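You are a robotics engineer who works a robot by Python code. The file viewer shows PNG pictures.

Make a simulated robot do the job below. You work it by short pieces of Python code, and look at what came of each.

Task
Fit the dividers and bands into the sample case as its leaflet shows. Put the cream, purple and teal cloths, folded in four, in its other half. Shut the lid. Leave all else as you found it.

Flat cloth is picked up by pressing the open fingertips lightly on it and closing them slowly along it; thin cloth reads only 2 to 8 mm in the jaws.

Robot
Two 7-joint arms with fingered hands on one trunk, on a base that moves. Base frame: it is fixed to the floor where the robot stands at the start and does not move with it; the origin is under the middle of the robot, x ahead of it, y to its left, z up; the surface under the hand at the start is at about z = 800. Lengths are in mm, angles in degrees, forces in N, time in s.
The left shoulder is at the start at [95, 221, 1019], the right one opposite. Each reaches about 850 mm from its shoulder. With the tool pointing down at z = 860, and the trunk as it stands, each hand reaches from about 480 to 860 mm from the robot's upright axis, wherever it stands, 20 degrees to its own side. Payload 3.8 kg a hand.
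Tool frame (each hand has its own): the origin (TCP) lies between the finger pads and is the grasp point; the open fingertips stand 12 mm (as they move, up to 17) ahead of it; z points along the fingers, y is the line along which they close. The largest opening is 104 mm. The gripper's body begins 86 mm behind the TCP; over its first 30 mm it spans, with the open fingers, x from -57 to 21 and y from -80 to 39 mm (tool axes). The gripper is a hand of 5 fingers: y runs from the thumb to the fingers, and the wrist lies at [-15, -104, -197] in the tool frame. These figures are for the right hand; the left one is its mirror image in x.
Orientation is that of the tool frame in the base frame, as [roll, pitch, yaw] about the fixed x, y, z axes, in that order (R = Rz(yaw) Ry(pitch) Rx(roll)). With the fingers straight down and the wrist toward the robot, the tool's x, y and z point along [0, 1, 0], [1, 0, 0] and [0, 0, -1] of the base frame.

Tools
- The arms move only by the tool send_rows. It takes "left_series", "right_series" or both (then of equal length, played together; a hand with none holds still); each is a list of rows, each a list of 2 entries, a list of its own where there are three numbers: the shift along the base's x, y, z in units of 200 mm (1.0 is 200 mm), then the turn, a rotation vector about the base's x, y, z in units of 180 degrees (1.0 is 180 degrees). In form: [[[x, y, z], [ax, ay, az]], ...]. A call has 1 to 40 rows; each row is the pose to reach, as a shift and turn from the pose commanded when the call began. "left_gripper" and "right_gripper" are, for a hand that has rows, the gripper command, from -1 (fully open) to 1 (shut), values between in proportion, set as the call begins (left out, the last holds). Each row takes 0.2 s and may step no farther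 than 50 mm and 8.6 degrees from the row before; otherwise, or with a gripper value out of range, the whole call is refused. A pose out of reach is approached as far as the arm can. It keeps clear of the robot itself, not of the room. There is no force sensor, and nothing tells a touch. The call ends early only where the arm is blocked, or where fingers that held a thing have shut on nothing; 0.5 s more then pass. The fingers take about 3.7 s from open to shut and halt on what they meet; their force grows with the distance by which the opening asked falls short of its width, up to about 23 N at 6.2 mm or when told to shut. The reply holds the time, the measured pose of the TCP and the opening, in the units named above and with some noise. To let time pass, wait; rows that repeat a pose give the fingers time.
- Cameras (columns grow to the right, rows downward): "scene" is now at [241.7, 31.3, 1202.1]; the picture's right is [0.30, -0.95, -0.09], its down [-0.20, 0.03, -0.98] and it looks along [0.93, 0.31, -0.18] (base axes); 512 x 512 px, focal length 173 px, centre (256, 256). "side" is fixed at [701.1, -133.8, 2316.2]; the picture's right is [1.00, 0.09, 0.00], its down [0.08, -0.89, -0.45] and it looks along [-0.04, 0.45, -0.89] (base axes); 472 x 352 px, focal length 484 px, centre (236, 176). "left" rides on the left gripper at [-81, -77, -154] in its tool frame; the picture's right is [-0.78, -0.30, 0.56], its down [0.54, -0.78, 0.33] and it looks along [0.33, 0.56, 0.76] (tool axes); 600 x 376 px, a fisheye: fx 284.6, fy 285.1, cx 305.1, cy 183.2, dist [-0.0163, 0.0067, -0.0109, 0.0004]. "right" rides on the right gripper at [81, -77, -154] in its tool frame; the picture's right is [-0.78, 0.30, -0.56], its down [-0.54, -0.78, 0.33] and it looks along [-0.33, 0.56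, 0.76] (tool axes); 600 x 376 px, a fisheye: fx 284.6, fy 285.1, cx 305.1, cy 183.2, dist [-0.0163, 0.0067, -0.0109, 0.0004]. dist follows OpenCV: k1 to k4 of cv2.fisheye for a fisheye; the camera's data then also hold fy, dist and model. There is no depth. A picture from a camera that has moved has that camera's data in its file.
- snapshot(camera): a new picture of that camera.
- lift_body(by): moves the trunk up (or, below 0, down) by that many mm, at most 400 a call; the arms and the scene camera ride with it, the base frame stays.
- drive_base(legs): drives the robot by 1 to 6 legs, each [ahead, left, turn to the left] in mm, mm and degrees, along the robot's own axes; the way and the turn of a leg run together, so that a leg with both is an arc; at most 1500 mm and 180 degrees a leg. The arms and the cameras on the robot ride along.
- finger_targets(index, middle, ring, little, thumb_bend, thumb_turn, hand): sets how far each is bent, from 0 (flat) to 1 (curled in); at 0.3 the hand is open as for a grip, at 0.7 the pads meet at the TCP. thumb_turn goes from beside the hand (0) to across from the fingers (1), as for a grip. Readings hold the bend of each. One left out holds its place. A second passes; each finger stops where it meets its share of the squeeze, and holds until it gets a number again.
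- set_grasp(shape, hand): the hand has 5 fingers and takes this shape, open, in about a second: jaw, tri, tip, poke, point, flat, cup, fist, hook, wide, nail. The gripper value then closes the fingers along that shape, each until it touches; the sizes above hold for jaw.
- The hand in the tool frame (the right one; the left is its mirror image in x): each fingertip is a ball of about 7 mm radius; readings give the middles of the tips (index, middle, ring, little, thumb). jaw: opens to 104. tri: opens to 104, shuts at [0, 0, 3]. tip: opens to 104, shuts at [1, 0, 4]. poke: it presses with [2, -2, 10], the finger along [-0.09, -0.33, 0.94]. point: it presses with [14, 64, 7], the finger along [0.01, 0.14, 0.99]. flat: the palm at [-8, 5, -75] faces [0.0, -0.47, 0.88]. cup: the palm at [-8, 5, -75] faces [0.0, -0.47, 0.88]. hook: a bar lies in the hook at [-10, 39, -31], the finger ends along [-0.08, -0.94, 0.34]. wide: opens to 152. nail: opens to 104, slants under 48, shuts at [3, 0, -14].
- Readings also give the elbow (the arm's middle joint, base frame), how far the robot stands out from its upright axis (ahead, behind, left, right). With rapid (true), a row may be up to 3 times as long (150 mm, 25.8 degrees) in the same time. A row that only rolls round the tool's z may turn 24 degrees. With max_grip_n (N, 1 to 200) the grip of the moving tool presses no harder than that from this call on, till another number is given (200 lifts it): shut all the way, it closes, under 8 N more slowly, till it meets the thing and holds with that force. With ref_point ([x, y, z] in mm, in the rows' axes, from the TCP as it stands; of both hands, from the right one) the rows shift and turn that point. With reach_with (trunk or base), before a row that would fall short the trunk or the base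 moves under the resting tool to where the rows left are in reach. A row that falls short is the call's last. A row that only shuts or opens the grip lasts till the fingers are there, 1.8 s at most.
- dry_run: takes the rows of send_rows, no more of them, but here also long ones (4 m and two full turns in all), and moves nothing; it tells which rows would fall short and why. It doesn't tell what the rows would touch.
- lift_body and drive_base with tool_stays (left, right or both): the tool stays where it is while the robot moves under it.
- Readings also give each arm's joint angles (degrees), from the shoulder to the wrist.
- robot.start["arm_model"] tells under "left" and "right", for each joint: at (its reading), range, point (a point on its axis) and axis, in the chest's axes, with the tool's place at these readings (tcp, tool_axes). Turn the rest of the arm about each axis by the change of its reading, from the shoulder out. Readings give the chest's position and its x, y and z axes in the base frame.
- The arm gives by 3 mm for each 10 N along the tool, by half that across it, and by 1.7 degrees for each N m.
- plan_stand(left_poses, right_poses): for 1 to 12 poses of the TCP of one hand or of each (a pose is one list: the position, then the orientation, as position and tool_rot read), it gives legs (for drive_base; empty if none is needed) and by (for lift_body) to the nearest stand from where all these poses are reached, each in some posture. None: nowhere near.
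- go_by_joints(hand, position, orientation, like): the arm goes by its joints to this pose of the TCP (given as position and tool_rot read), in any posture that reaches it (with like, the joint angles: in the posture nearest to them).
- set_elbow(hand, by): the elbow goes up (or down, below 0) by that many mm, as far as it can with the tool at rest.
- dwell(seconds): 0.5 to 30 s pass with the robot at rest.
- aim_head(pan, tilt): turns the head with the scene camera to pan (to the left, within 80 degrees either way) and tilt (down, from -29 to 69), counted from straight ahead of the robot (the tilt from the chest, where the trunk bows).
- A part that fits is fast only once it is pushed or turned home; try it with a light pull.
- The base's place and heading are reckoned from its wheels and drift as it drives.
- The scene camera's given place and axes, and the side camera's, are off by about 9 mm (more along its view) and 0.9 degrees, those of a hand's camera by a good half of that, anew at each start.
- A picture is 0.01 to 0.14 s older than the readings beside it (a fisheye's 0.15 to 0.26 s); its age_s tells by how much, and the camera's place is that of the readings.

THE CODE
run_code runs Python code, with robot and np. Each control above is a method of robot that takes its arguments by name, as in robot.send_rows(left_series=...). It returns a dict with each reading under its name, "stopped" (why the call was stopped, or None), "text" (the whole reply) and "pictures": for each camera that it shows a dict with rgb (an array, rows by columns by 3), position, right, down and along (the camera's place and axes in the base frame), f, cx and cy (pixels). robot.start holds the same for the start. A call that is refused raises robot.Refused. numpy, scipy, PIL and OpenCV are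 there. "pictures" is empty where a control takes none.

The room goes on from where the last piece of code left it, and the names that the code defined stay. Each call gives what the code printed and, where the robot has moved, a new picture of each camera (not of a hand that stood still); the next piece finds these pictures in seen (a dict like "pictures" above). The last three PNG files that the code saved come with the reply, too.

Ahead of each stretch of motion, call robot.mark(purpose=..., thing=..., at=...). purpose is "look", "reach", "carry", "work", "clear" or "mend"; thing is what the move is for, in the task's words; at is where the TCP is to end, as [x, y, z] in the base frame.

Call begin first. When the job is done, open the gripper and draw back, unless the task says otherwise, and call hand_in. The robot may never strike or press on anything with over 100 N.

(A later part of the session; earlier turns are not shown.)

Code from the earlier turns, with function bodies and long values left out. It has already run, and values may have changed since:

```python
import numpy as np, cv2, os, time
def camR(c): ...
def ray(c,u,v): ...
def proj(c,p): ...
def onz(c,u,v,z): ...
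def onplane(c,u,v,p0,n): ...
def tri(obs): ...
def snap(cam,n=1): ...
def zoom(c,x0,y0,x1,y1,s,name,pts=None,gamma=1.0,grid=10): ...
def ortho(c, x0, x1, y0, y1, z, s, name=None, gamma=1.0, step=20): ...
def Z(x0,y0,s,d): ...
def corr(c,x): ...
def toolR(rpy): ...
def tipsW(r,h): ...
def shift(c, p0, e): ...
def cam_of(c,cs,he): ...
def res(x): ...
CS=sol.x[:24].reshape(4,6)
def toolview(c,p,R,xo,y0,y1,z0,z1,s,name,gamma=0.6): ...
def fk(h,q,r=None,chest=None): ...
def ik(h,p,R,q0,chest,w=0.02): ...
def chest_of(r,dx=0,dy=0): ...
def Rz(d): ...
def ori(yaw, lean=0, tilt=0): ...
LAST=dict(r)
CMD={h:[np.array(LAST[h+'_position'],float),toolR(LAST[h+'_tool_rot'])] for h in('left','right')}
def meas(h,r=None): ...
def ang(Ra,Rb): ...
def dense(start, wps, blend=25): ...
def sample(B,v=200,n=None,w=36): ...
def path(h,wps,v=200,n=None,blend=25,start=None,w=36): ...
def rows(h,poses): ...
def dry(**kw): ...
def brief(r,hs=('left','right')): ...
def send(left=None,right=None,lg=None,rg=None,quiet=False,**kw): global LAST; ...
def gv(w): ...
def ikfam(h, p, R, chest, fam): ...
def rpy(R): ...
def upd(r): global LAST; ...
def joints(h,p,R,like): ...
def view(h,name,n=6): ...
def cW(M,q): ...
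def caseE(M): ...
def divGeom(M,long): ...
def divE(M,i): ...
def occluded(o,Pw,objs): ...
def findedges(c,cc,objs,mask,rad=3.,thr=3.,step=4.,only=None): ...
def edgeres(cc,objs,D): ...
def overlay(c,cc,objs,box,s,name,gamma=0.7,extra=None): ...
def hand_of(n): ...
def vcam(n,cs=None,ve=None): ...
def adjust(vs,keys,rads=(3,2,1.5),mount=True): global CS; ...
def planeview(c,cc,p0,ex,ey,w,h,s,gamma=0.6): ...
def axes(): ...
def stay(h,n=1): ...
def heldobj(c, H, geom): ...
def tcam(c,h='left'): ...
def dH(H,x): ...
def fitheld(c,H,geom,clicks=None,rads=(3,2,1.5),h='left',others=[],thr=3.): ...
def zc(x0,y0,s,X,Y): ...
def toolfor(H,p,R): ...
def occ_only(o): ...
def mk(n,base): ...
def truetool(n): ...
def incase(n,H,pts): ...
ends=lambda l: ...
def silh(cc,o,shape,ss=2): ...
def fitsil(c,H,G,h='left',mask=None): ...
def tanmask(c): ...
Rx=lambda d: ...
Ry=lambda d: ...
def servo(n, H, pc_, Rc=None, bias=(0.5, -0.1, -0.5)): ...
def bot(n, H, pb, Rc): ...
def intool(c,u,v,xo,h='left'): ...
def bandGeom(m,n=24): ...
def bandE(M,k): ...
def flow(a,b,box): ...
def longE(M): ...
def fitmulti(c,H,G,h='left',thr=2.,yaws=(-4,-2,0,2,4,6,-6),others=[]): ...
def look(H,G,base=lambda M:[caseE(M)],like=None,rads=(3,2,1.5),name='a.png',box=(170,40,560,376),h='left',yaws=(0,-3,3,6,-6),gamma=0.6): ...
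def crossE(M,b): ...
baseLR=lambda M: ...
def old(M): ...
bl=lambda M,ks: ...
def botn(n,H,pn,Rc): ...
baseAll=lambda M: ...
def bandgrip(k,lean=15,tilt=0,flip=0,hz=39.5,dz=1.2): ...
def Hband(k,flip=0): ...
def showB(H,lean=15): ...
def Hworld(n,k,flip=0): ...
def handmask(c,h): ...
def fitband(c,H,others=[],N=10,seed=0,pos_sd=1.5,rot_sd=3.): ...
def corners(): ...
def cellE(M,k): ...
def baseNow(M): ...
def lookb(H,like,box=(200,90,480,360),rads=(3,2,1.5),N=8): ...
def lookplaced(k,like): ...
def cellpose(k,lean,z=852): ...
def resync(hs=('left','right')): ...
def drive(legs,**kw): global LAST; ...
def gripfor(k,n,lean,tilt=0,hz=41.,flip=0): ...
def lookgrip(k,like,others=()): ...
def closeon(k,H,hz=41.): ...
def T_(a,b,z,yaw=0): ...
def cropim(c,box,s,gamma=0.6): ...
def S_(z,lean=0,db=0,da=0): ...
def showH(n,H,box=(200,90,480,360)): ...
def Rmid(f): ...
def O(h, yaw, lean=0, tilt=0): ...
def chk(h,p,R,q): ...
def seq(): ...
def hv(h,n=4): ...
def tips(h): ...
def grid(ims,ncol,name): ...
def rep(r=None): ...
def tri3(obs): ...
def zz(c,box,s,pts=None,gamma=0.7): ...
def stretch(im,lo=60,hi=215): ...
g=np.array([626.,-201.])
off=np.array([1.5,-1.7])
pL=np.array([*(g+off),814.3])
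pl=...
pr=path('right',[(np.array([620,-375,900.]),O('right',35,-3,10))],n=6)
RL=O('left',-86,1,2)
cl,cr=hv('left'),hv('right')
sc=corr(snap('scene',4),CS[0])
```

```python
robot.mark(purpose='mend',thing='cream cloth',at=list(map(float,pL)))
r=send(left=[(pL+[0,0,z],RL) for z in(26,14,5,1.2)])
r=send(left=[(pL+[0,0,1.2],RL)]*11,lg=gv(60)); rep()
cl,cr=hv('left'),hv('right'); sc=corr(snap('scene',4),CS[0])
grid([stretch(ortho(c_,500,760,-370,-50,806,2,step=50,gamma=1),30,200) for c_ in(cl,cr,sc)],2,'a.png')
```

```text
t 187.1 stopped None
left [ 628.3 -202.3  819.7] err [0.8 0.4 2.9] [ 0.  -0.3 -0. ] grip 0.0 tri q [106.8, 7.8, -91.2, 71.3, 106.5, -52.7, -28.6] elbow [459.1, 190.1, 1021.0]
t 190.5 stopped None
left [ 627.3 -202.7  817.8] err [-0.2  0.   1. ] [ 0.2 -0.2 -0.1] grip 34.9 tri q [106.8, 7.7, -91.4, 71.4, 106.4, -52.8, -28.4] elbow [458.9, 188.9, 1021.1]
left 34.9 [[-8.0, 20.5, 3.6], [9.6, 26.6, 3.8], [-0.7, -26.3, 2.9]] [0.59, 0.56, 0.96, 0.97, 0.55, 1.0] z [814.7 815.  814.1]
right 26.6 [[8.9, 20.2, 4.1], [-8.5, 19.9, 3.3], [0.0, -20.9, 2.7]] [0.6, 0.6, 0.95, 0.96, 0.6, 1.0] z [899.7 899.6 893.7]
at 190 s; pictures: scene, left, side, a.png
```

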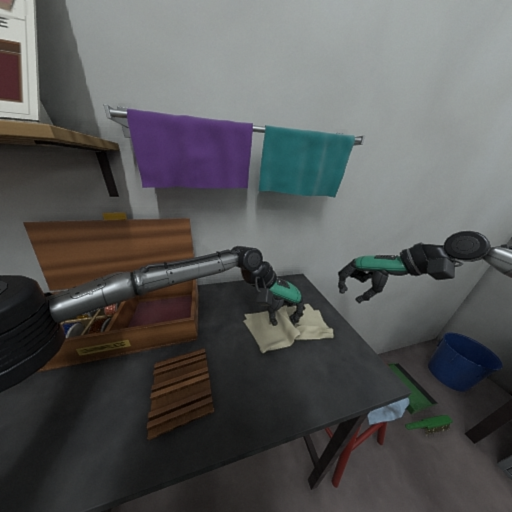

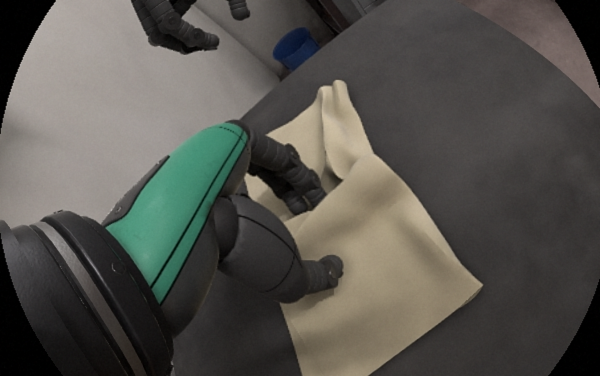

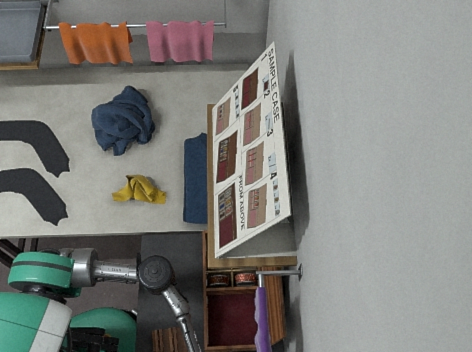

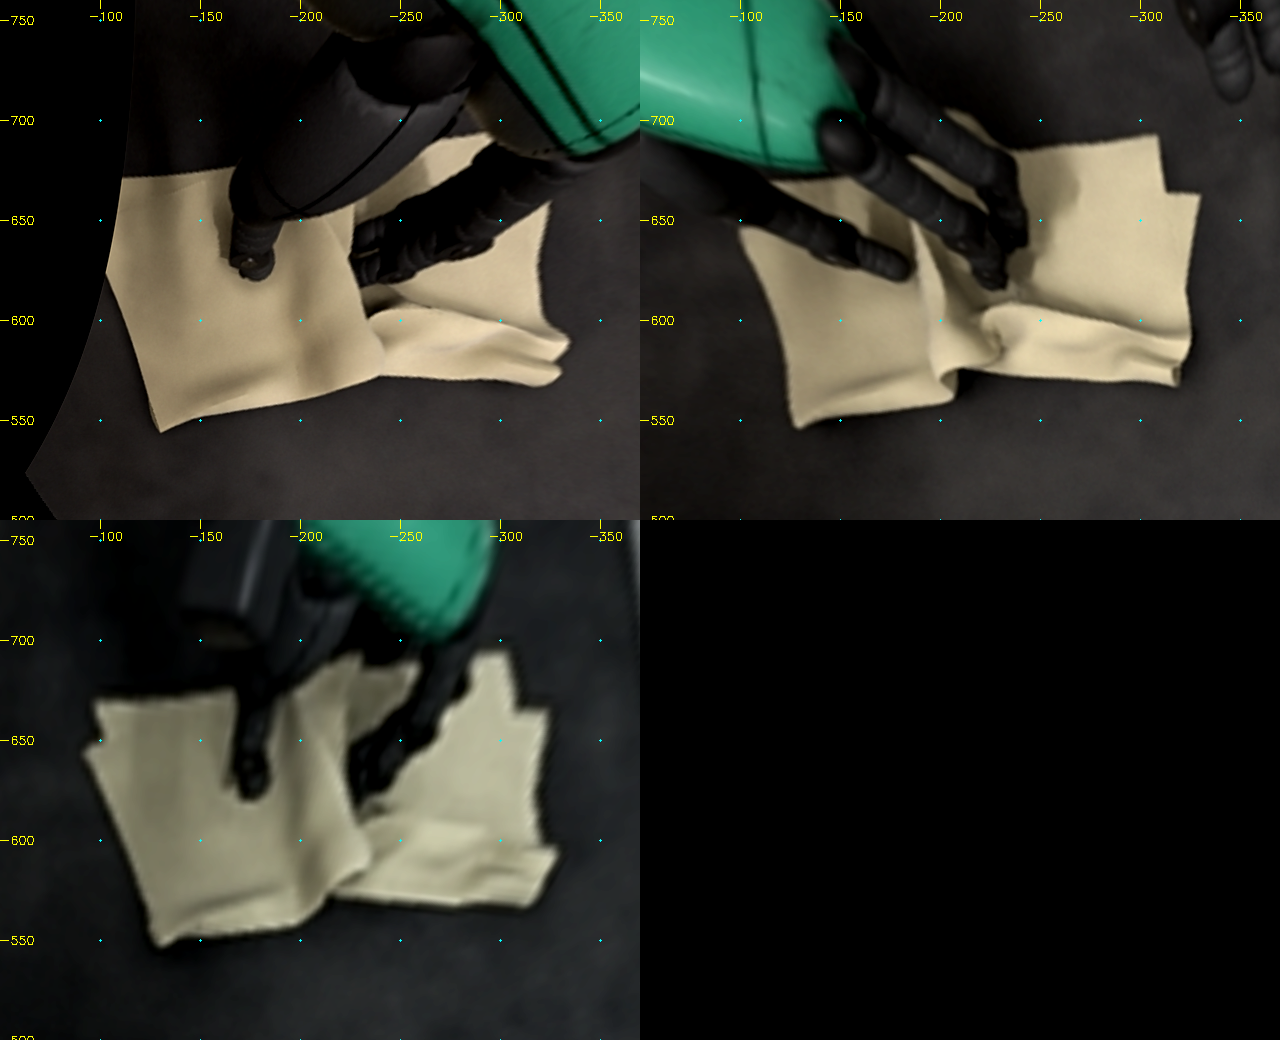

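```python
grid([stretch(zz(cl,(260,130,400,300),4,gamma=1),15,190),stretch(zz(cr,(120,70,260,200),4,gamma=1),15,190)],2,'a.png')
print(LAST['text'][:1500])
```

```text
t: 190.5
left_position: [627.3, -202.7, 817.8]
left_tool_rot: [178.2, -1.2, 3.9]
left_grip_width: 34.9
left_shape: tri
left_bend: [0.59, 0.56, 0.96, 0.97, 0.55, 1.0]
left_fingertips: [[-8.0, 20.5, 3.6], [9.6, 26.6, 3.8], [23.6, -7.4, -56.2], [37.2, -8.2, -63.2], [-0.7, -26.3, 2.9]]
left_joint angles: [106.8, 7.7, -91.4, 71.4, 106.4, -52.8, -28.4]
left_elbow: [458.9, 188.9, 1021.1]
right_position: [619.9, -375.1, 899.9]
right_tool_rot: [170.2, -2.9, 125.1]
right_grip_width: 26.6
right_shape: tri
right_bend: [0.6, 0.6, 0.95, 0.96, 0.6, 1.0]
right_fingertips: [[8.9, 20.2, 4.1], [-8.5, 19.9, 3.3], [-24.7, -6.9, -55.3], [-36.8, -7.7, -62.1], [0.0, -20.9, 2.7]]
right_joint angles: [87.2, 87.3, -60.9, 106.9, 108.2, -54.8, -18.5]
right_elbow: [207.0, -552.9, 1022.9]
left joints allow a turn about the tool's z of: [40.0, -130.0]
trunk travel left (down, up): [-118.0, 339.0]
robot x, y, heading: [71.8, -39.4, -0.2]
stands out: [620.0, 380.0, 340.0, 570.0]
chest position: [127.5, -41.0, 1034.9]
chest axes: [[0.9557, -0.0015, -0.2943], [0.0016, 1.0, 0.0001], [0.2943, -0.0005, 0.9557]]
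head pan, tilt: [-8.1, 10.0]
at 190 s; pictures: a.png
```

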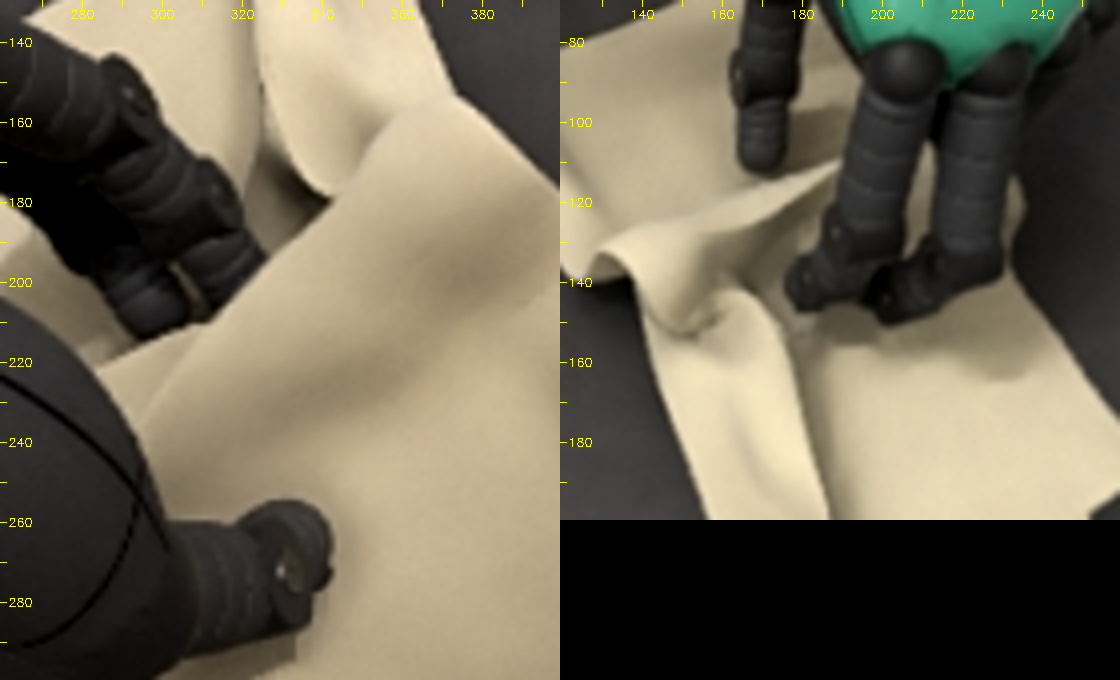

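```python
p1,R1=CMD['left']
RL=O('left',8,-4,1); RR=O('right',6,-8,1)
tl=np.array([616,-118,845.]); tr=np.array([662,-292,845.])
pl=path('left',[(p1+[0,0,30],R1),(p1+[-5,35,48],O('left',-50,0,1)),(tl+[0,0,12],O('left',0,-4,1)),(tl,RL)],v=200,w=40)
pr=path('right',[(tr+[0,-35,25],O('right',18,-8,4)),(tr,RR)],n=len(pl))
print(len(pl),dry(left=pl,right=pr)[:200])
for a,b in zip(pl,pr): print(np.round(a[0]+a[1]@[-81,-77,-154]),np.round(b[0]+b[1]@[81,-77,-154]))
```

```text
15 every row is in reach
left fingertips at the last pose, as now bent (base frame): [[638.0, -123.0, 842.0], [640.0, -105.0, 841.0], [604.0, -91.0, 900.0], [601.0, -78.0, 905.0], [590.0, -121.0, 842.0]]
[ 538. -126.  981.] [ 497. -370. 1042.]
[ 532. -130.  999.] [ 503. -362. 1040.]
[ 524. -136. 1004.] [ 511. -352. 1039.]
[ 517. -142. 1008.] [ 519. -343. 1037.]
[ 513. -149. 1012.] [ 527. -333. 1035.]
[ 510. -157. 1016.] [ 535. -324. 1033.]
[ 509. -163. 1017.] [ 544. -314. 1032.]
[ 509. -169. 1016.] [ 552. -305. 1030.]
[ 512. -174. 1016.] [ 558. -295. 1027.]
[ 515. -179. 1016.] [ 563. -285. 1024.]
[ 521. -183. 1015.] [ 566. -275. 1020.]
[ 527. -186. 1015.] [ 569. -264. 1016.]
[ 535. -189. 1014.] [ 573. -254. 1012.]
[ 543. -195. 1007.] [ 575. -246. 1009.]
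[ 547. -199. 1003.] [ 577. -242. 1007.]
at 190 s; pictures: scene, side
```

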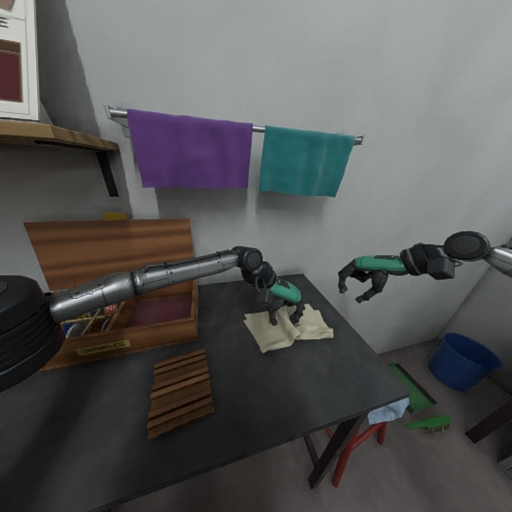

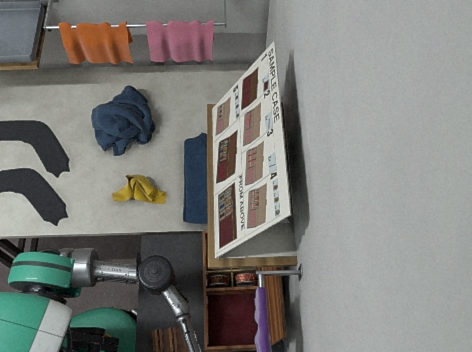

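```python
def cams(a,b): return np.linalg.norm(a[0]+a[1]@[-81,-77,-154]-b[0]-b[1]@[81,-77,-154])
RL=O('left',2,-14,4); RR=O('right',11,-14,4)
pl=path('left',[(p1+[0,0,30],R1),(p1+[-5,35,48],O('left',-52,-5,2)),(tl+[0,0,12],O('left',-5,-13,4)),(tl,RL)],v=200,w=40)
pr=path('right',[(tr+[0,-35,25],O('right',20,-12,6)),(tr,RR)],n=len(pl))
print(len(pl),dry(left=pl,right=pr)[:60],[round(cams(a,b)) for a,b in zip(pl,pr)])
robot.mark(purpose='mend',thing='cream cloth',at=list(map(float,tl-[0,0,29])))
r=send(left=pl,right=pr,lg=gv(32),rg=gv(32)); rep()
cl,cr=hv('left'),hv('right'); sc=corr(snap('scene',4),CS[0])
def top(cs,box=(500,760,-370,-50),s=2,name='a.png',z=806,pts=None,lo=30,hi=200):
    ims=[]
    for c_ in cs:
        im=stretch(ortho(c_,*box,z,s,step=50,gamma=1),lo,hi).copy()
        if pts is not None:
            for P in pts: cv2.circle(im,(int((box[3]-P[1])*s),int((box[1]-P[0])*s)),int(7*s),(255,0,0),1)
        ims.append(im)
    grid(ims,2,name)
top((cl,cr,sc),pts=np.vstack([tips('left')[[0,1,4]],tips('right')[[0,1,4]]]))
```

```text
14 every row is in reach
left fingertips at the last pose, as n [255, 241, 228, 214, 202, 191, 182, 174, 164, 154, 142, 130, 117, 110]
t 191.5 stopped stopped in row 4 (left hand): the held thing left the tool; the commanded pose is now the measured one
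left [ 625.6 -187.7  854.1] err [  9.6 -69.7   9.1] [ 12.   -6.4 -74.4] grip 32.5 tri q [113.6, 12.9, -94.5, 80.4, 102.6, -49.0, -7.0] elbow [456.0, 216.0, 1054.0]
right [ 632.7 -360.5  890.9] err [-29.3 -68.5  45.9] [-6.  -7.5 19. ] grip 31.6 tri q [87.0, 84.1, -61.5, 106.4, 103.5, -54.2, -10.0] elbow [222.1, -550.1, 1018.2]
t: 191.5
left_position: [625.6, -187.7, 854.1]
left_tool_rot: [177.6, 1.4, 17.5]
left_grip_width: 32.5
left_shape: tri
left_bend: [0.58, 0.58, 0.95, 0.96, 0.58, 1.0]
left_fingertips: [[-8.0, 22.6, 4.3], [8.9, 22.7, 4.0], [25.2, -7.3, -55.7], [36.0, -7.6, -61.8], [0.4, -24.6, 3.2]]
left_joint angles: [113.6, 12.9, -94.5, 80.4, 102.6, -49.0, -7.0]
left_elbow: [456.0, 216.0, 1054.0]
right_position: [632.7, -360.5, 890.9]
right_tool_rot: [171.1, -5.7, 120.9]
right_grip_width: 31.6
right_shape: tri
right_bend: [0.57, 0.58, 0.95, 0.96, 0.58, 1.0]
right_fingertips: [[9.7, 23.3, 3.5], [-9.5, 23.0, 3.8
left 32.5 [[-8.0, 22.6, 4.3], [8.9, 22.7, 4.0], [0.4, -24.6, 3.2]] [0.58, 0.58, 0.95, 0.96, 0.58, 1.0] z [850.9 850.8 849.9]
right 31.6 [[9.7, 23.3, 3.5], [-9.5, 23.0, 3.8], [-0.3, -24.0, 3.6]] [0.57, 0.58, 0.95, 0.96, 0.58, 1.0] z [892.  889.8 883.6]
at 192 s; pictures: scene, right, left, side, a.png
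```

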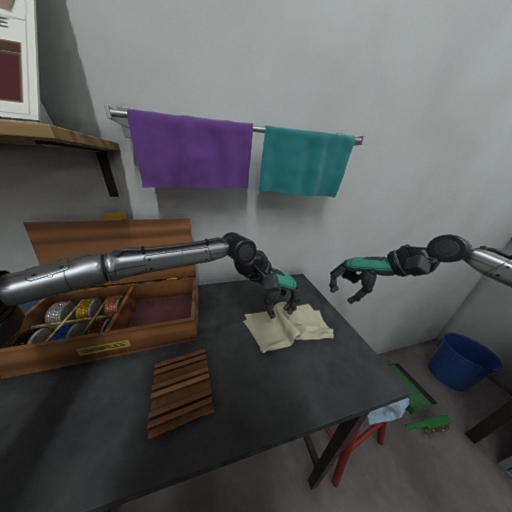

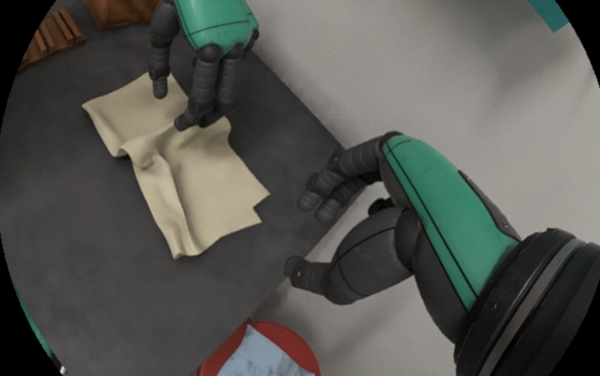

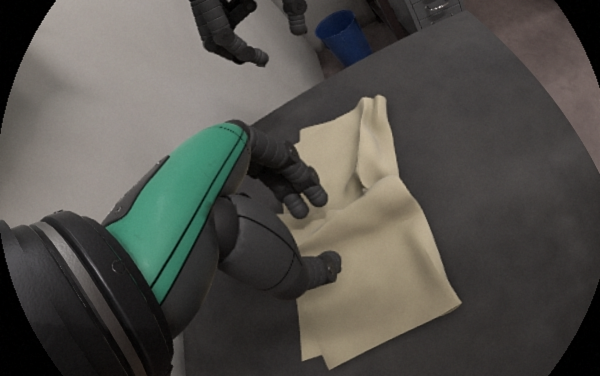

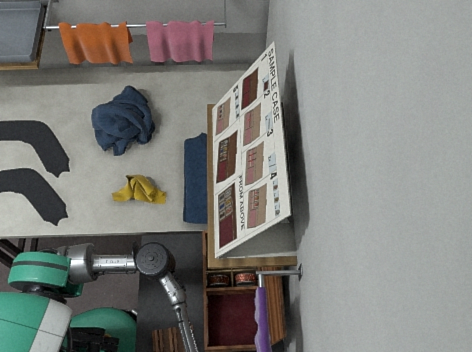

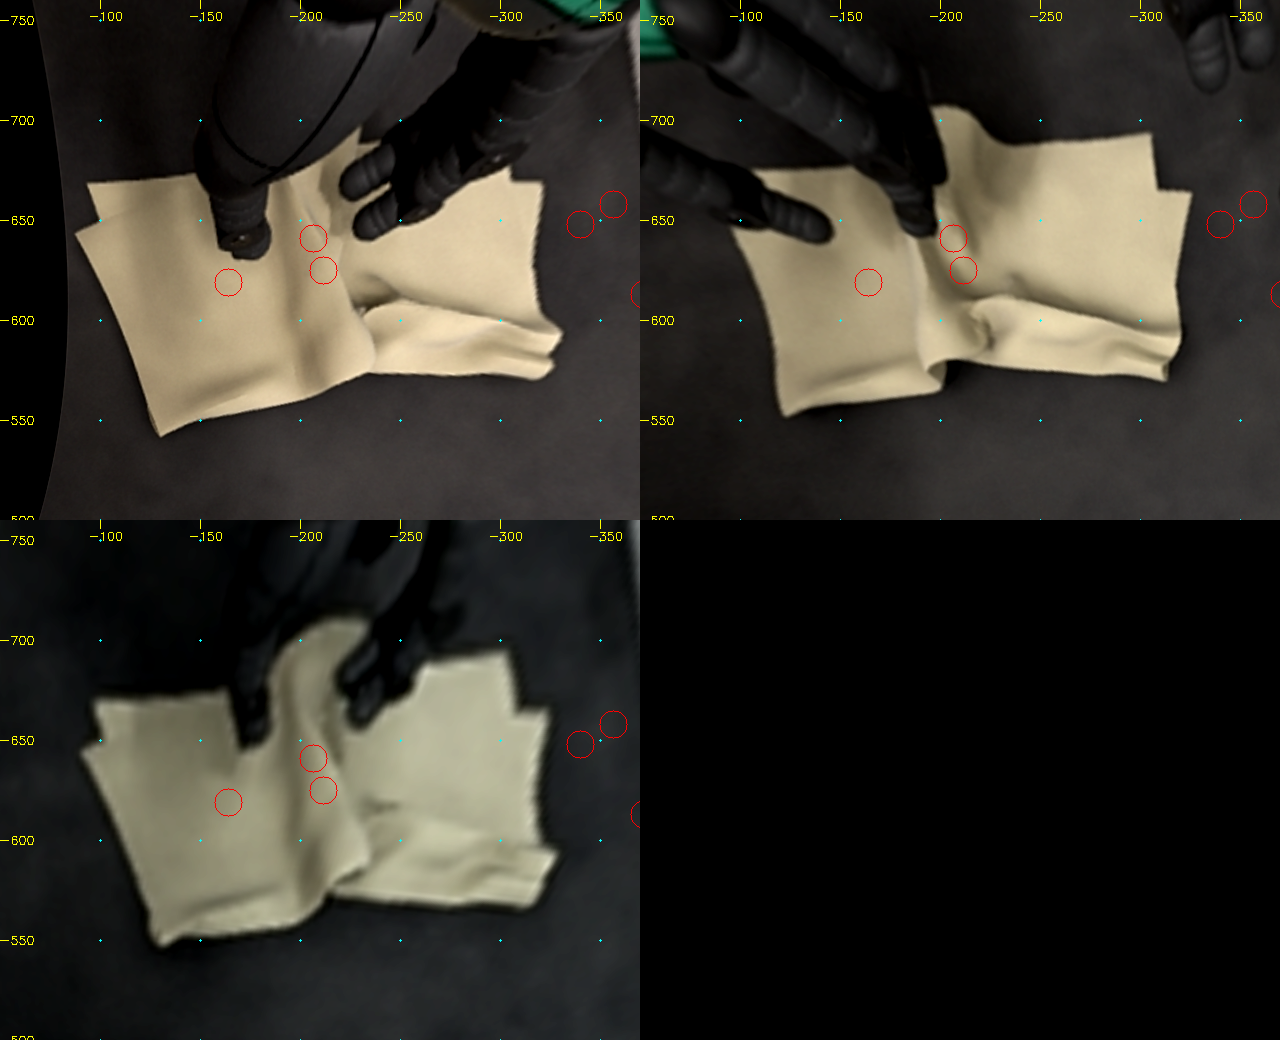

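```python
_send0=send
def send(*a,**k):
    r=_send0(*a,**k)
    if r['stopped']: resync()
    return r
resync()
RL=O('left',7,-14,4); RR=O('right',14,-14,4)
pL=np.array([617.,-122.5,816.3]); pR=np.array([671.5,-290,812.5])
p1,R1=CMD['left']
pl=path('left',[(p1+[-5,30,10],O('left',-42,-7,2)),(pL+[0,0,35],O('left',2,-14,4)),(pL+[0,0,9],RL)],v=200,w=40)
pr=path('right',[(pR+[-3,-10,40],O('right',16,-14,4)),(pR+[0,0,9],RR)],n=len(pl))
print(len(pl),dry(left=pl,right=pr)[:60],[round(cams(a,b)) for a,b in zip(pl,pr)])
r=send(left=pl,right=pr); rep()
cl,cr=hv('left'),hv('right'); sc=corr(snap('scene',4),CS[0])
top((cl,cr),pts=np.vstack([tips('left')[[0,1,4]],tips('right')[[0,1,4]]]))
```

```text
13 every row is in reach
left fingertips at the last pose, as n [221, 210, 197, 185, 173, 163, 153, 143, 134, 125, 118, 110, 103]
t 194.6 stopped None
left [ 617.2 -122.6  825.5] err [ 0.2 -0.1  0.2] [ 0.1  0.  -0. ] grip 33.3 tri q [125.4, 16.0, -109.5, 107.3, 57.5, -68.5, 114.9] elbow [442.9, 233.1, 1102.9]
right [ 670.7 -290.   821.7] err [-0.8  0.   0.2] [0.2 0.  0.2] grip 31.6 tri q [84.0, 71.3, -66.5, 105.8, 80.9, -50.4, 24.7] elbow [279.0, -530.1, 986.0]
left 33.3 [[-8.0, 22.6, 4.3], [8.9, 22.7, 4.0], [0.4, -24.6, 3.2]] [0.58, 0.58, 0.95, 0.96, 0.58, 1.0] z [824.8 821.  820.6]
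right 31.6 [[9.7, 23.3, 3.5], [-9.5, 23.0, 3.8], [-0.3, -24.0, 3.6]] [0.57, 0.58, 0.95, 0.96, 0.58, 1.0] z [822.3 817.3 816.5]
at 195 s; pictures: scene, right, left, side, a.png
```

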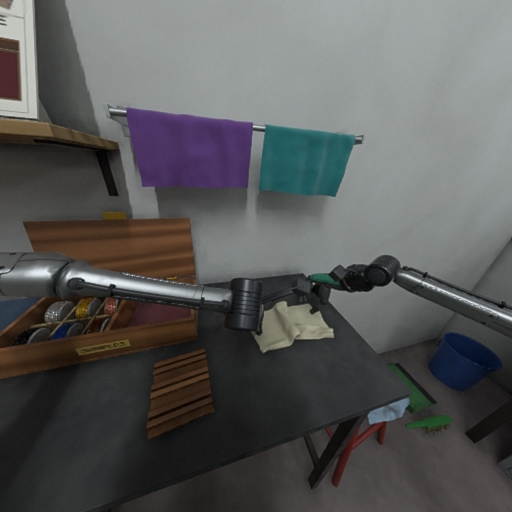

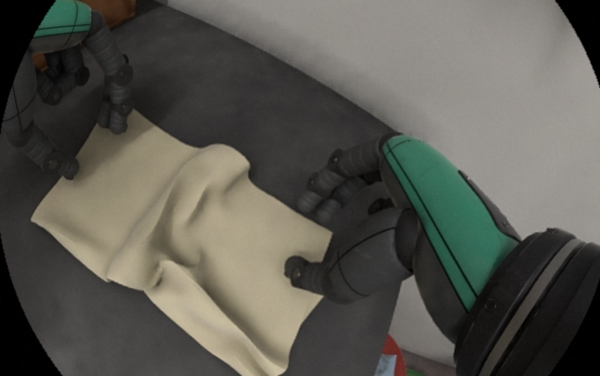

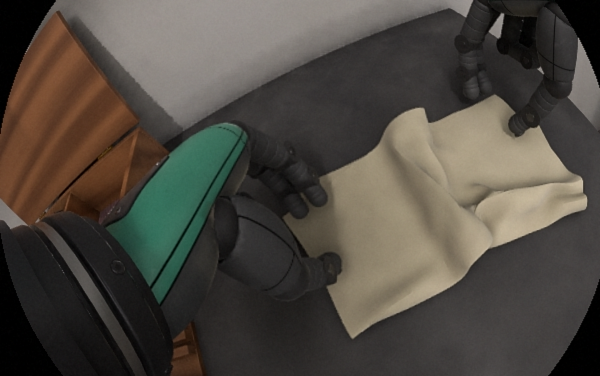

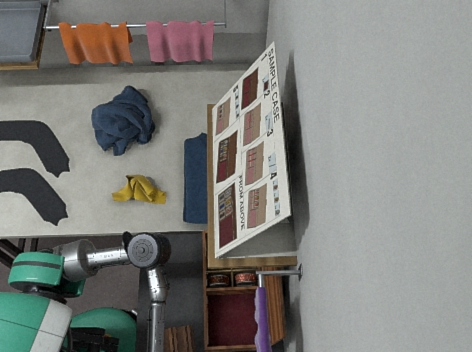

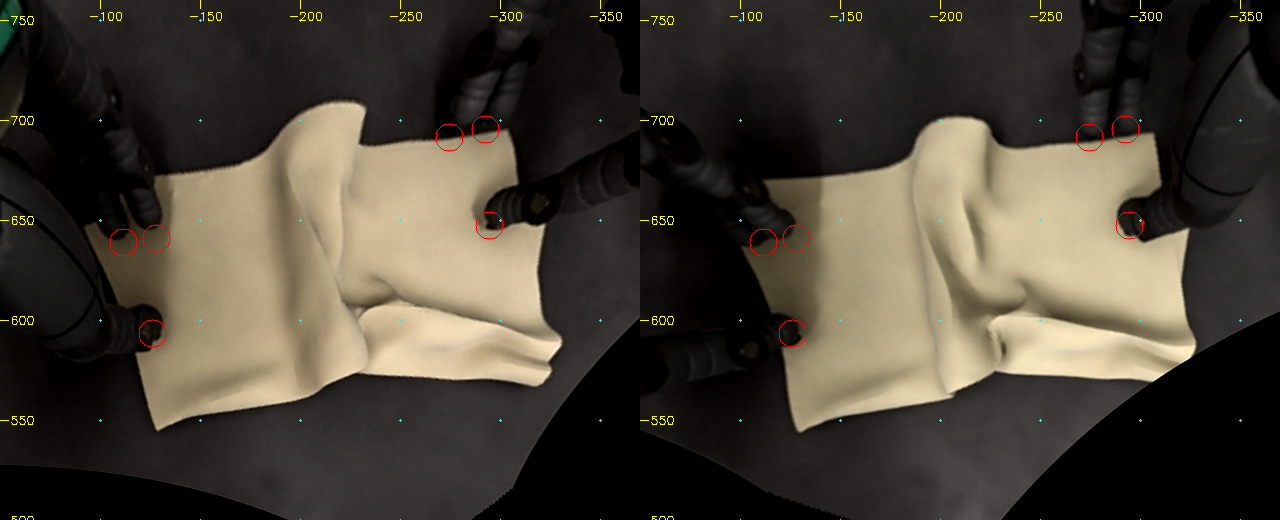

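```python
pL[2]=816.3; pR=pR+[-4,0,0]; pR[2]=811.3
r=send(left=[(pL+[0,0,2.5],RL),(pL,RL)],right=[(pR+[0,0,2.5],RR),(pR,RR)]); rep()
r=send(left=stay('left',7),right=stay('right',7),lg=1,rg=1,max_grip_n=10); rep()
cl,cr=hv('left'),hv('right')
top((cl,cr),pts=np.vstack([tips('left')[[0,1,4]],tips('right')[[0,1,4]]]))
```

```text
t 195.5 stopped None
left [ 615.7 -122.9  818.3] err [-1.3 -0.4  2. ] [-0.   0.2 -0. ] grip 33.4 tri q [125.0, 15.5, -110.8, 107.1, 56.8, -67.5, 115.9] elbow [443.9, 230.9, 1103.1]
right [ 667.1 -290.7  814.5] err [-0.4 -0.7  3.2] [0.2 0.  0.2] grip 31.9 tri q [82.8, 71.7, -67.0, 106.1, 80.3, -49.1, 24.8] elbow [275.8, -531.0, 987.0]
left 33.4 [[-8.0, 22.6, 4.3], [8.9, 22.7, 4.0], [0.4, -24.6, 3.2]] [0.58, 0.58, 0.95, 0.96, 0.57, 1.0] z [817.5 813.7 813.5]
right 31.9 [[9.7, 23.3, 3.5], [-9.5, 23.0, 3.8], [-0.7, -23.1, 3.3]] [0.57, 0.58, 0.95, 0.96, 0.58, 1.0] z [815.1 810.1 809.6]
t 199.1 stopped None
left [ 616.2 -122.8  819.6] err [-0.8 -0.3  3.3] [-0.1 -0.   0. ] grip 0.0 tri q [125.1, 15.5, -110.8, 107.1, 56.7, -67.5, 115.9] elbow [443.9, 231.0, 1103.9]
right [ 667.5 -290.1  814.9] err [ 0.  -0.1  3.6] [ 0.2 -0.3  0.2] grip 0.0 tri q [82.8, 71.8, -67.0, 106.3, 80.1, -48.8, 24.9] elbow [275.8, -531.0, 987.0]
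left 0.0 [[-9.0, 2.8, 3.5], [7.5, 4.3, 4.6], [0.1, -10.1, 4.0]] [0.68, 0.7, 1.0, 1.0, 0.7, 1.0] z [818.6 813.6 815. ]
right 0.0 [[9.2, -1.9, 2.1], [-8.6, 3.1, 3.9], [0.2, -8.3, 3.0]] [0.71, 0.71, 1.0, 1.0, 0.7, 1.0] z [815.  809.3 811.4]
at 199 s; pictures: scene, right, left, side, a.png
```

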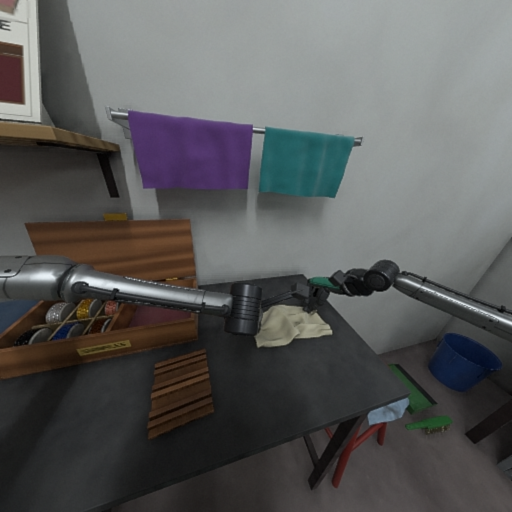

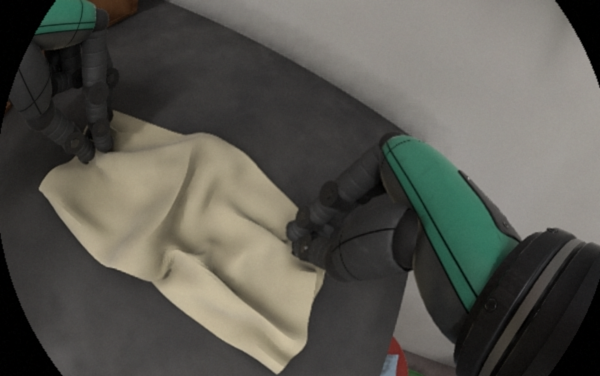

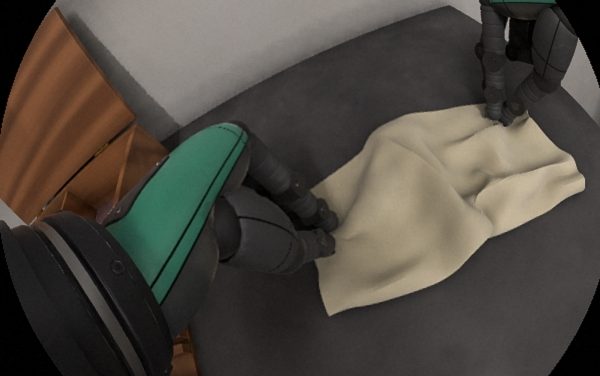

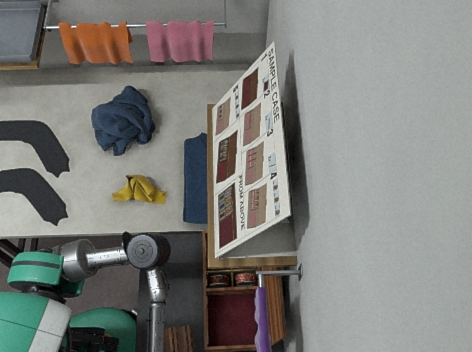

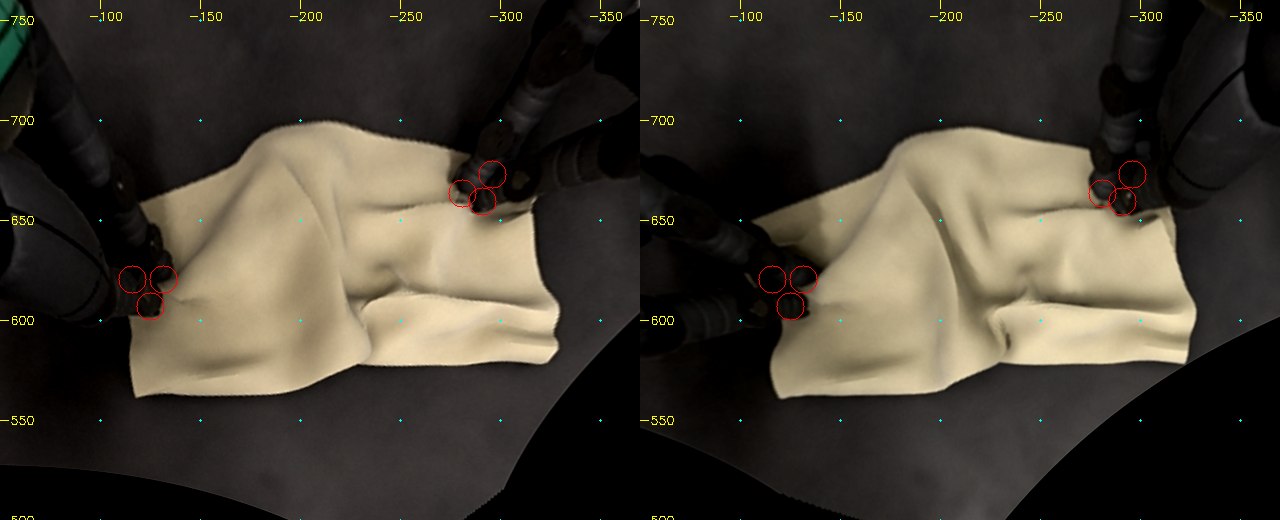

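```python
pl=[(pL+[x,y,z],RL) for x,y,z in[(0,0,7),(2,5,18),(6,12,32),(10,18,46)]]; pr=[(pR+[x,y,z],RR) for x,y,z in[(0,0,7),(-1,-3,19),(-2,-6,34),(-3,-9,49)]]
r=send(left=pl,right=pr); rep()
cl,cr=hv('left'),hv('right'); sc=corr(snap('scene',4),CS[0])
grid([stretch(zz(cl,(270,60,600,376),2,gamma=1),25,200),stretch(zz(cr,(20,60,350,376),2,gamma=1),25,200)],2,'a.png')
```

```text
t 200.4 stopped None
left [ 626.6 -105.6  863. ] err [-0.4 -1.1  0.7] [ 0.1  0.1 -0. ] grip 0.0 tri q [129.0, 19.8, -108.0, 107.8, 62.3, -68.0, 109.8] elbow [432.9, 252.0, 1122.0]
right [ 663.9 -299.2  861.1] err [-0.6 -0.2  0.8] [0.2 0.  0.2] grip 0.0 tri q [86.2, 73.0, -63.3, 106.7, 84.4, -55.1, 23.5] elbow [273.0, -533.9, 997.0]
left 0.0 [[-9.1, 2.1, 4.2], [7.5, 4.3, 4.6], [0.1, -10.1, 4.0]] [0.69, 0.7, 1.0, 1.0, 0.7, 1.0] z [861.3 857.  858.4]
right 0.0 [[9.2, -1.9, 2.1], [-9.0, 1.9, 4.3], [0.4, -7.2, 3.4]] [0.71, 0.71, 1.0, 1.0, 0.7, 1.0] z [861.2 854.9 857.4]
at 201 s; pictures: scene, right, left, side, a.png
```

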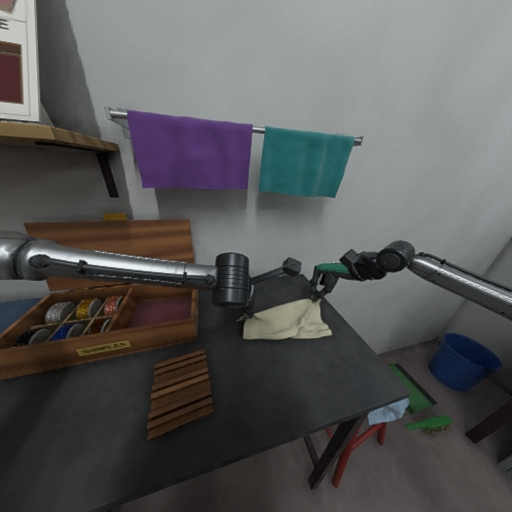

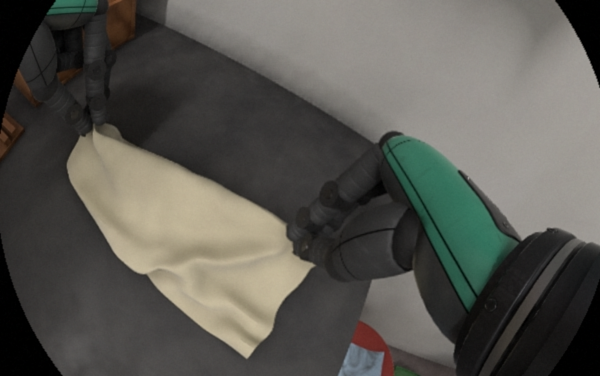

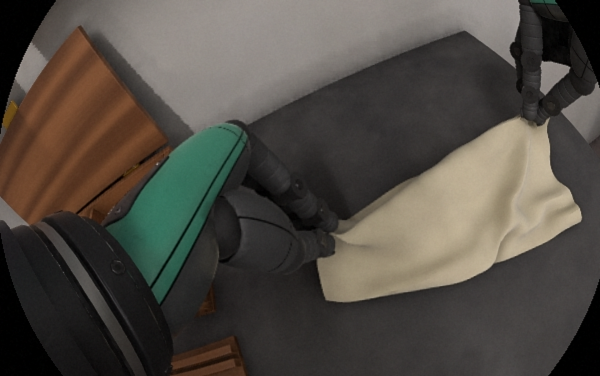

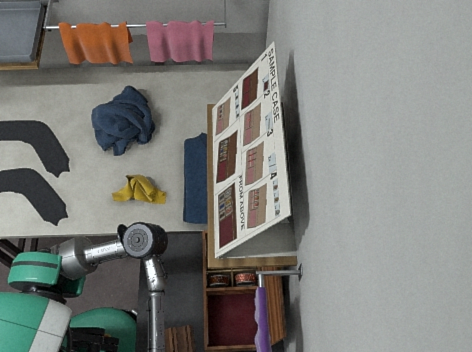

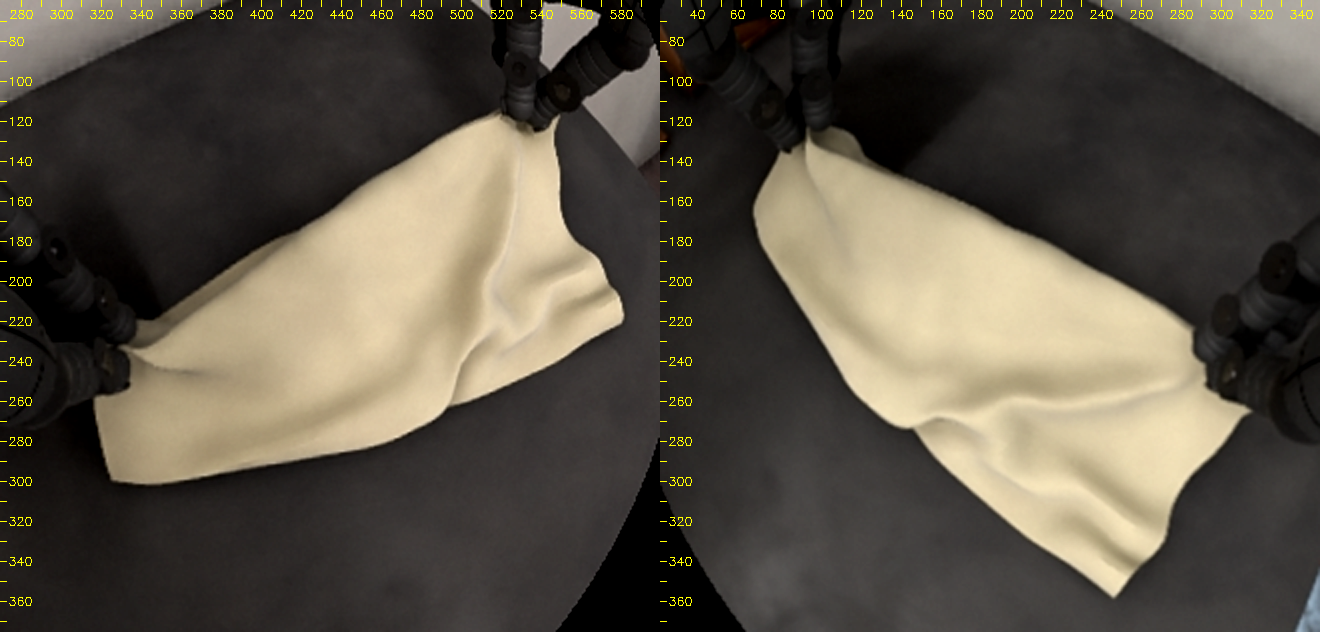

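```python
RL=O('left',3,-12,6); RR=O('right',9,-12,6)
pl=path('left',[(np.array([636,-94,935.]),RL)],n=4); pr=path('right',[(np.array([655,-306,935.]),RR)],n=4)
r=send(left=pl,right=pr); rep()
cl,cr=hv('left'),hv('right'); sc=corr(snap('scene',4),CS[0])
grid([stretch(zz(cl,(270,60,600,376),2,gamma=1),25,200),stretch(zz(cr,(20,60,350,376),2,gamma=1),25,200),zz(sc,(220,250,350,360),5)],2,'a.png')
```

```text
t 201.7 stopped None
left [634.8 -95.8 935.5] err [-1.2 -1.8  0.5] [-0.2 -0.2 -0.1] grip 0.0 tri q [135.2, 22.7, -103.7, 106.1, 70.1, -68.9, 98.3] elbow [416.1, 266.0, 1150.9]
right [ 653.5 -304.6  935.7] err [-1.5  1.4  0.7] [-0.   0.1  0.2] grip 0.0 tri q [94.4, 74.4, -60.8, 110.7, 82.2, -64.1, 32.2] elbow [268.9, -536.1, 1015.9]
left 0.0 [[-9.1, 2.1, 4.2], [7.5, 4.3, 4.6], [-0.1, -8.8, 4.3]] [0.69, 0.7, 1.0, 1.0, 0.7, 1.0] z [933.6 929.9 930.4]
right 0.0 [[9.2, -1.9, 2.1], [-9.0, 3.2, 4.9], [0.4, -7.2, 3.4]] [0.71, 0.71, 1.0, 1.0, 0.7, 1.0] z [935.4 929.4 931.8]
at 202 s; pictures: scene, right, left, side, a.png
```

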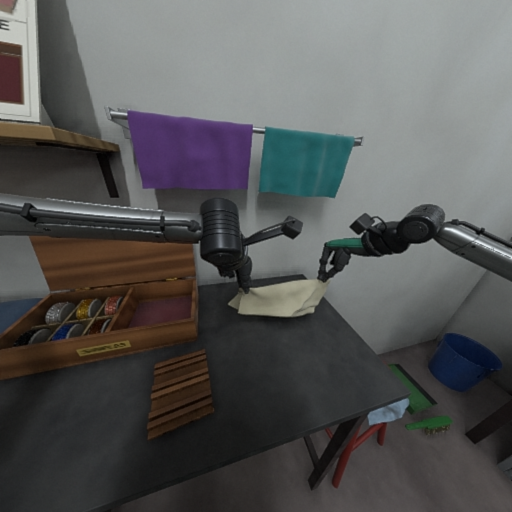

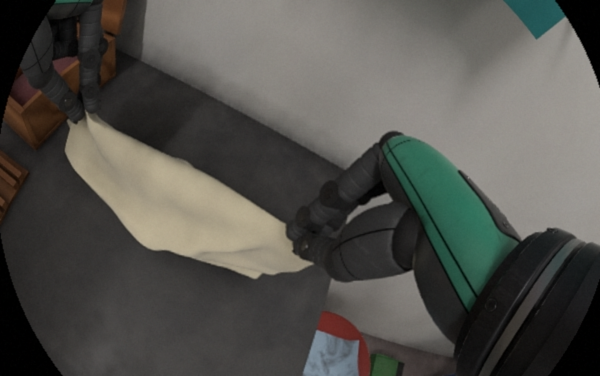

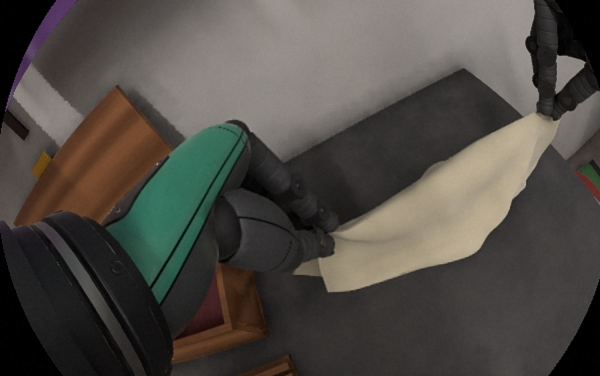

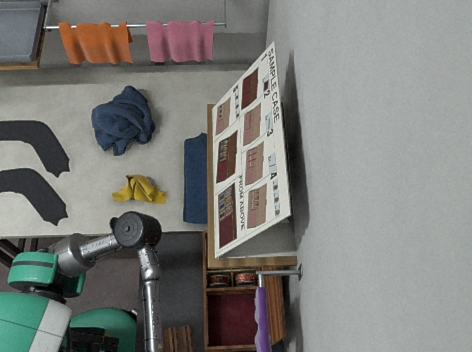

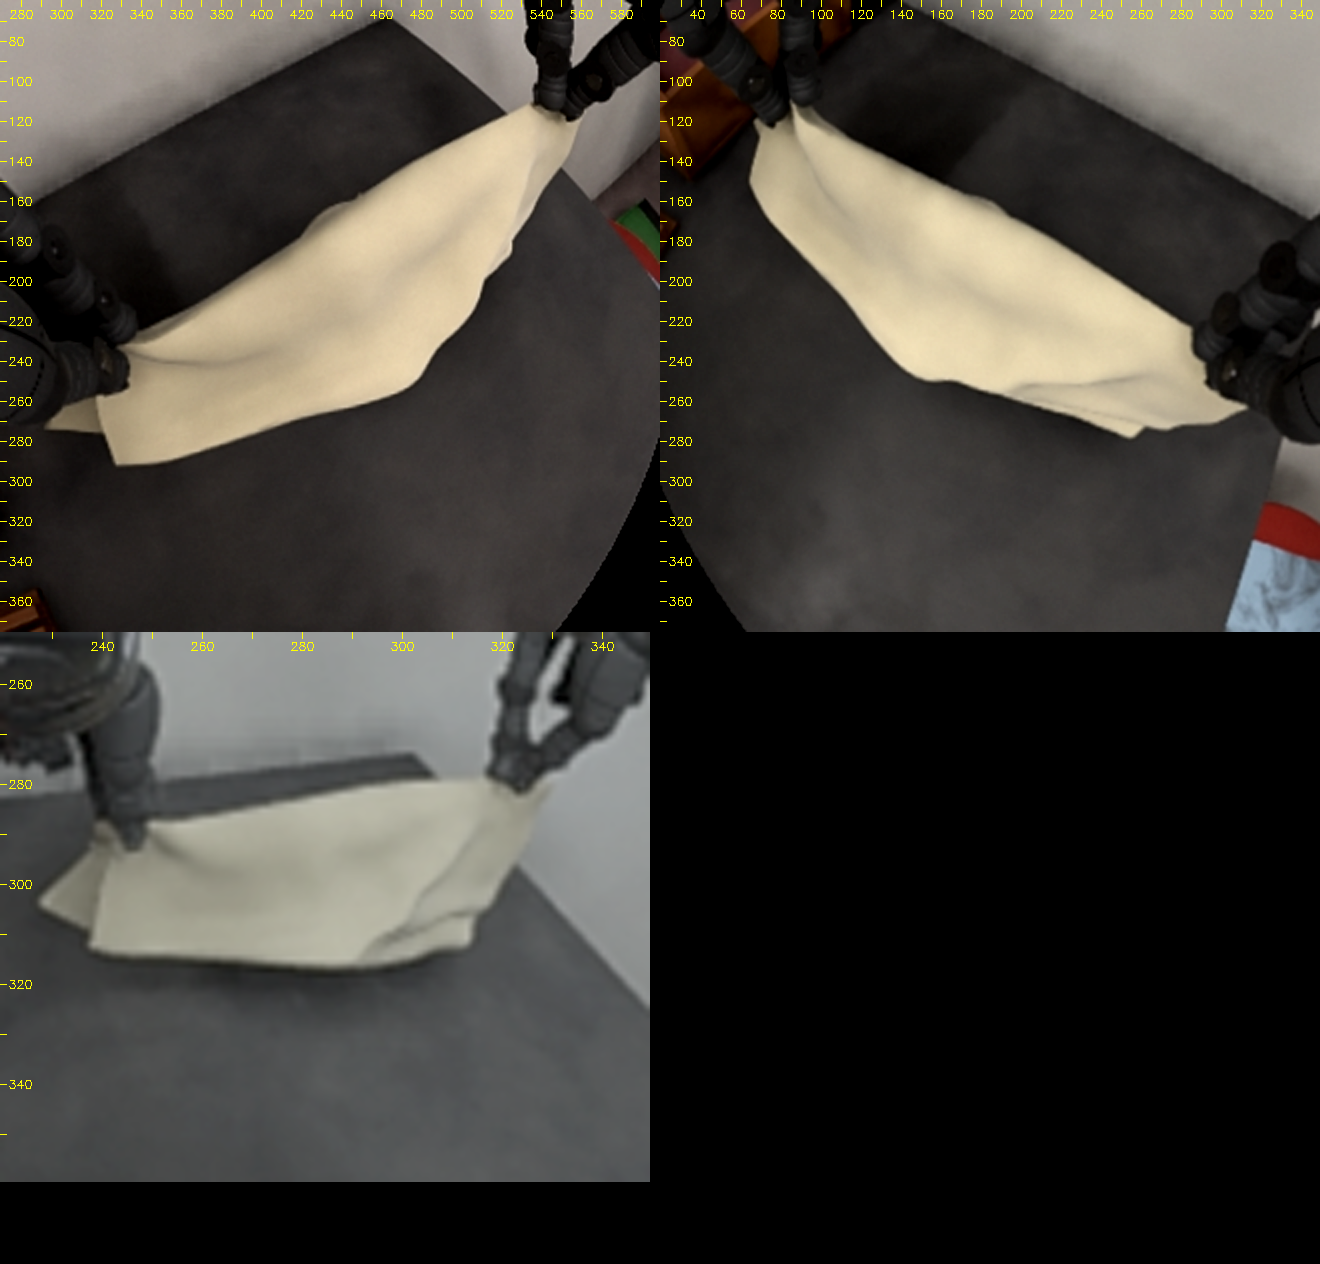

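```python
(p1,R1),(p2,R2)=CMD['left'],CMD['right']
tl=(np.array([615,-100,965.]),O('left',0,-45,0)); tr=(np.array([655,-325,1165.]),O('right',9,-5,28))
pl=[(p1+[0,-4,0],R1),(p1+[0,-10,0],R1),(p1+[0,-14,2],R1)]; pr=[(p2+[0,0,1],R2),(p2+[0,0,3],R2),(p2+[0,0,10],R2)]
pl+=path('left',[(p1+[-8,-8,25],O('left',2,-25,3)),tl],start=pl[-1],n=9); pr+=path('right',[tr],start=pr[-1],n=9)
print(dry(left=pl,right=pr)[:100],[round(cams(a,b)) for a,b in zip(pl,pr)])
robot.mark(purpose='mend',thing='cream cloth',at=list(map(float,tr[0])))
r=send(left=pl,right=pr,lg=gv(50)); rep()
cl,cr=hv('left'),hv('right'); sc=corr(snap('scene',4),CS[0])
zoom(sc,230,140,400,350,5,'a.png',gamma=0.7)
```

```text
every row is in reach
left fingertips at the last pose, as now bent (base frame): [[616.0, -109.0, 9 [121, 115, 111, 117, 131, 150, 170, 192, 215, 239, 259, 269]
t 205.1 stopped None
left [614.5 -99.8 964.7] err [-0.5  0.2 -0.3] [ 0.2 -0.1  0. ] grip 50.2 tri q [125.1, 42.8, -96.4, 117.3, 67.2, -44.2, 105.8] elbow [390.0, 357.3, 1091.0]
right [ 654.6 -324.5 1165.9] err [-0.4  0.5  0.9] [0.2 0.1 0. ] grip 0.0 tri q [114.2, 67.9, -50.1, 104.8, 77.0, -75.1, 30.5] elbow [293.0, -524.0, 1057.0]
left 50.2 [[-9.9, 32.3, 3.6], [8.9, 31.8, 4.2], [0.2, -33.1, 3.5]] [0.5, 0.5, 0.95, 0.96, 0.5, 1.0] z [969.2 955.5 962. ]
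right 0.0 [[9.2, -1.9, 2.1], [-9.2, 2.0, 3.4], [0.4, -7.2, 3.4]] [0.71, 0.71, 1.0, 1.0, 0.7, 1.0] z [1164.  1163.  1159.6]
at 208 s; pictures: scene, right, left, side, a.png
```

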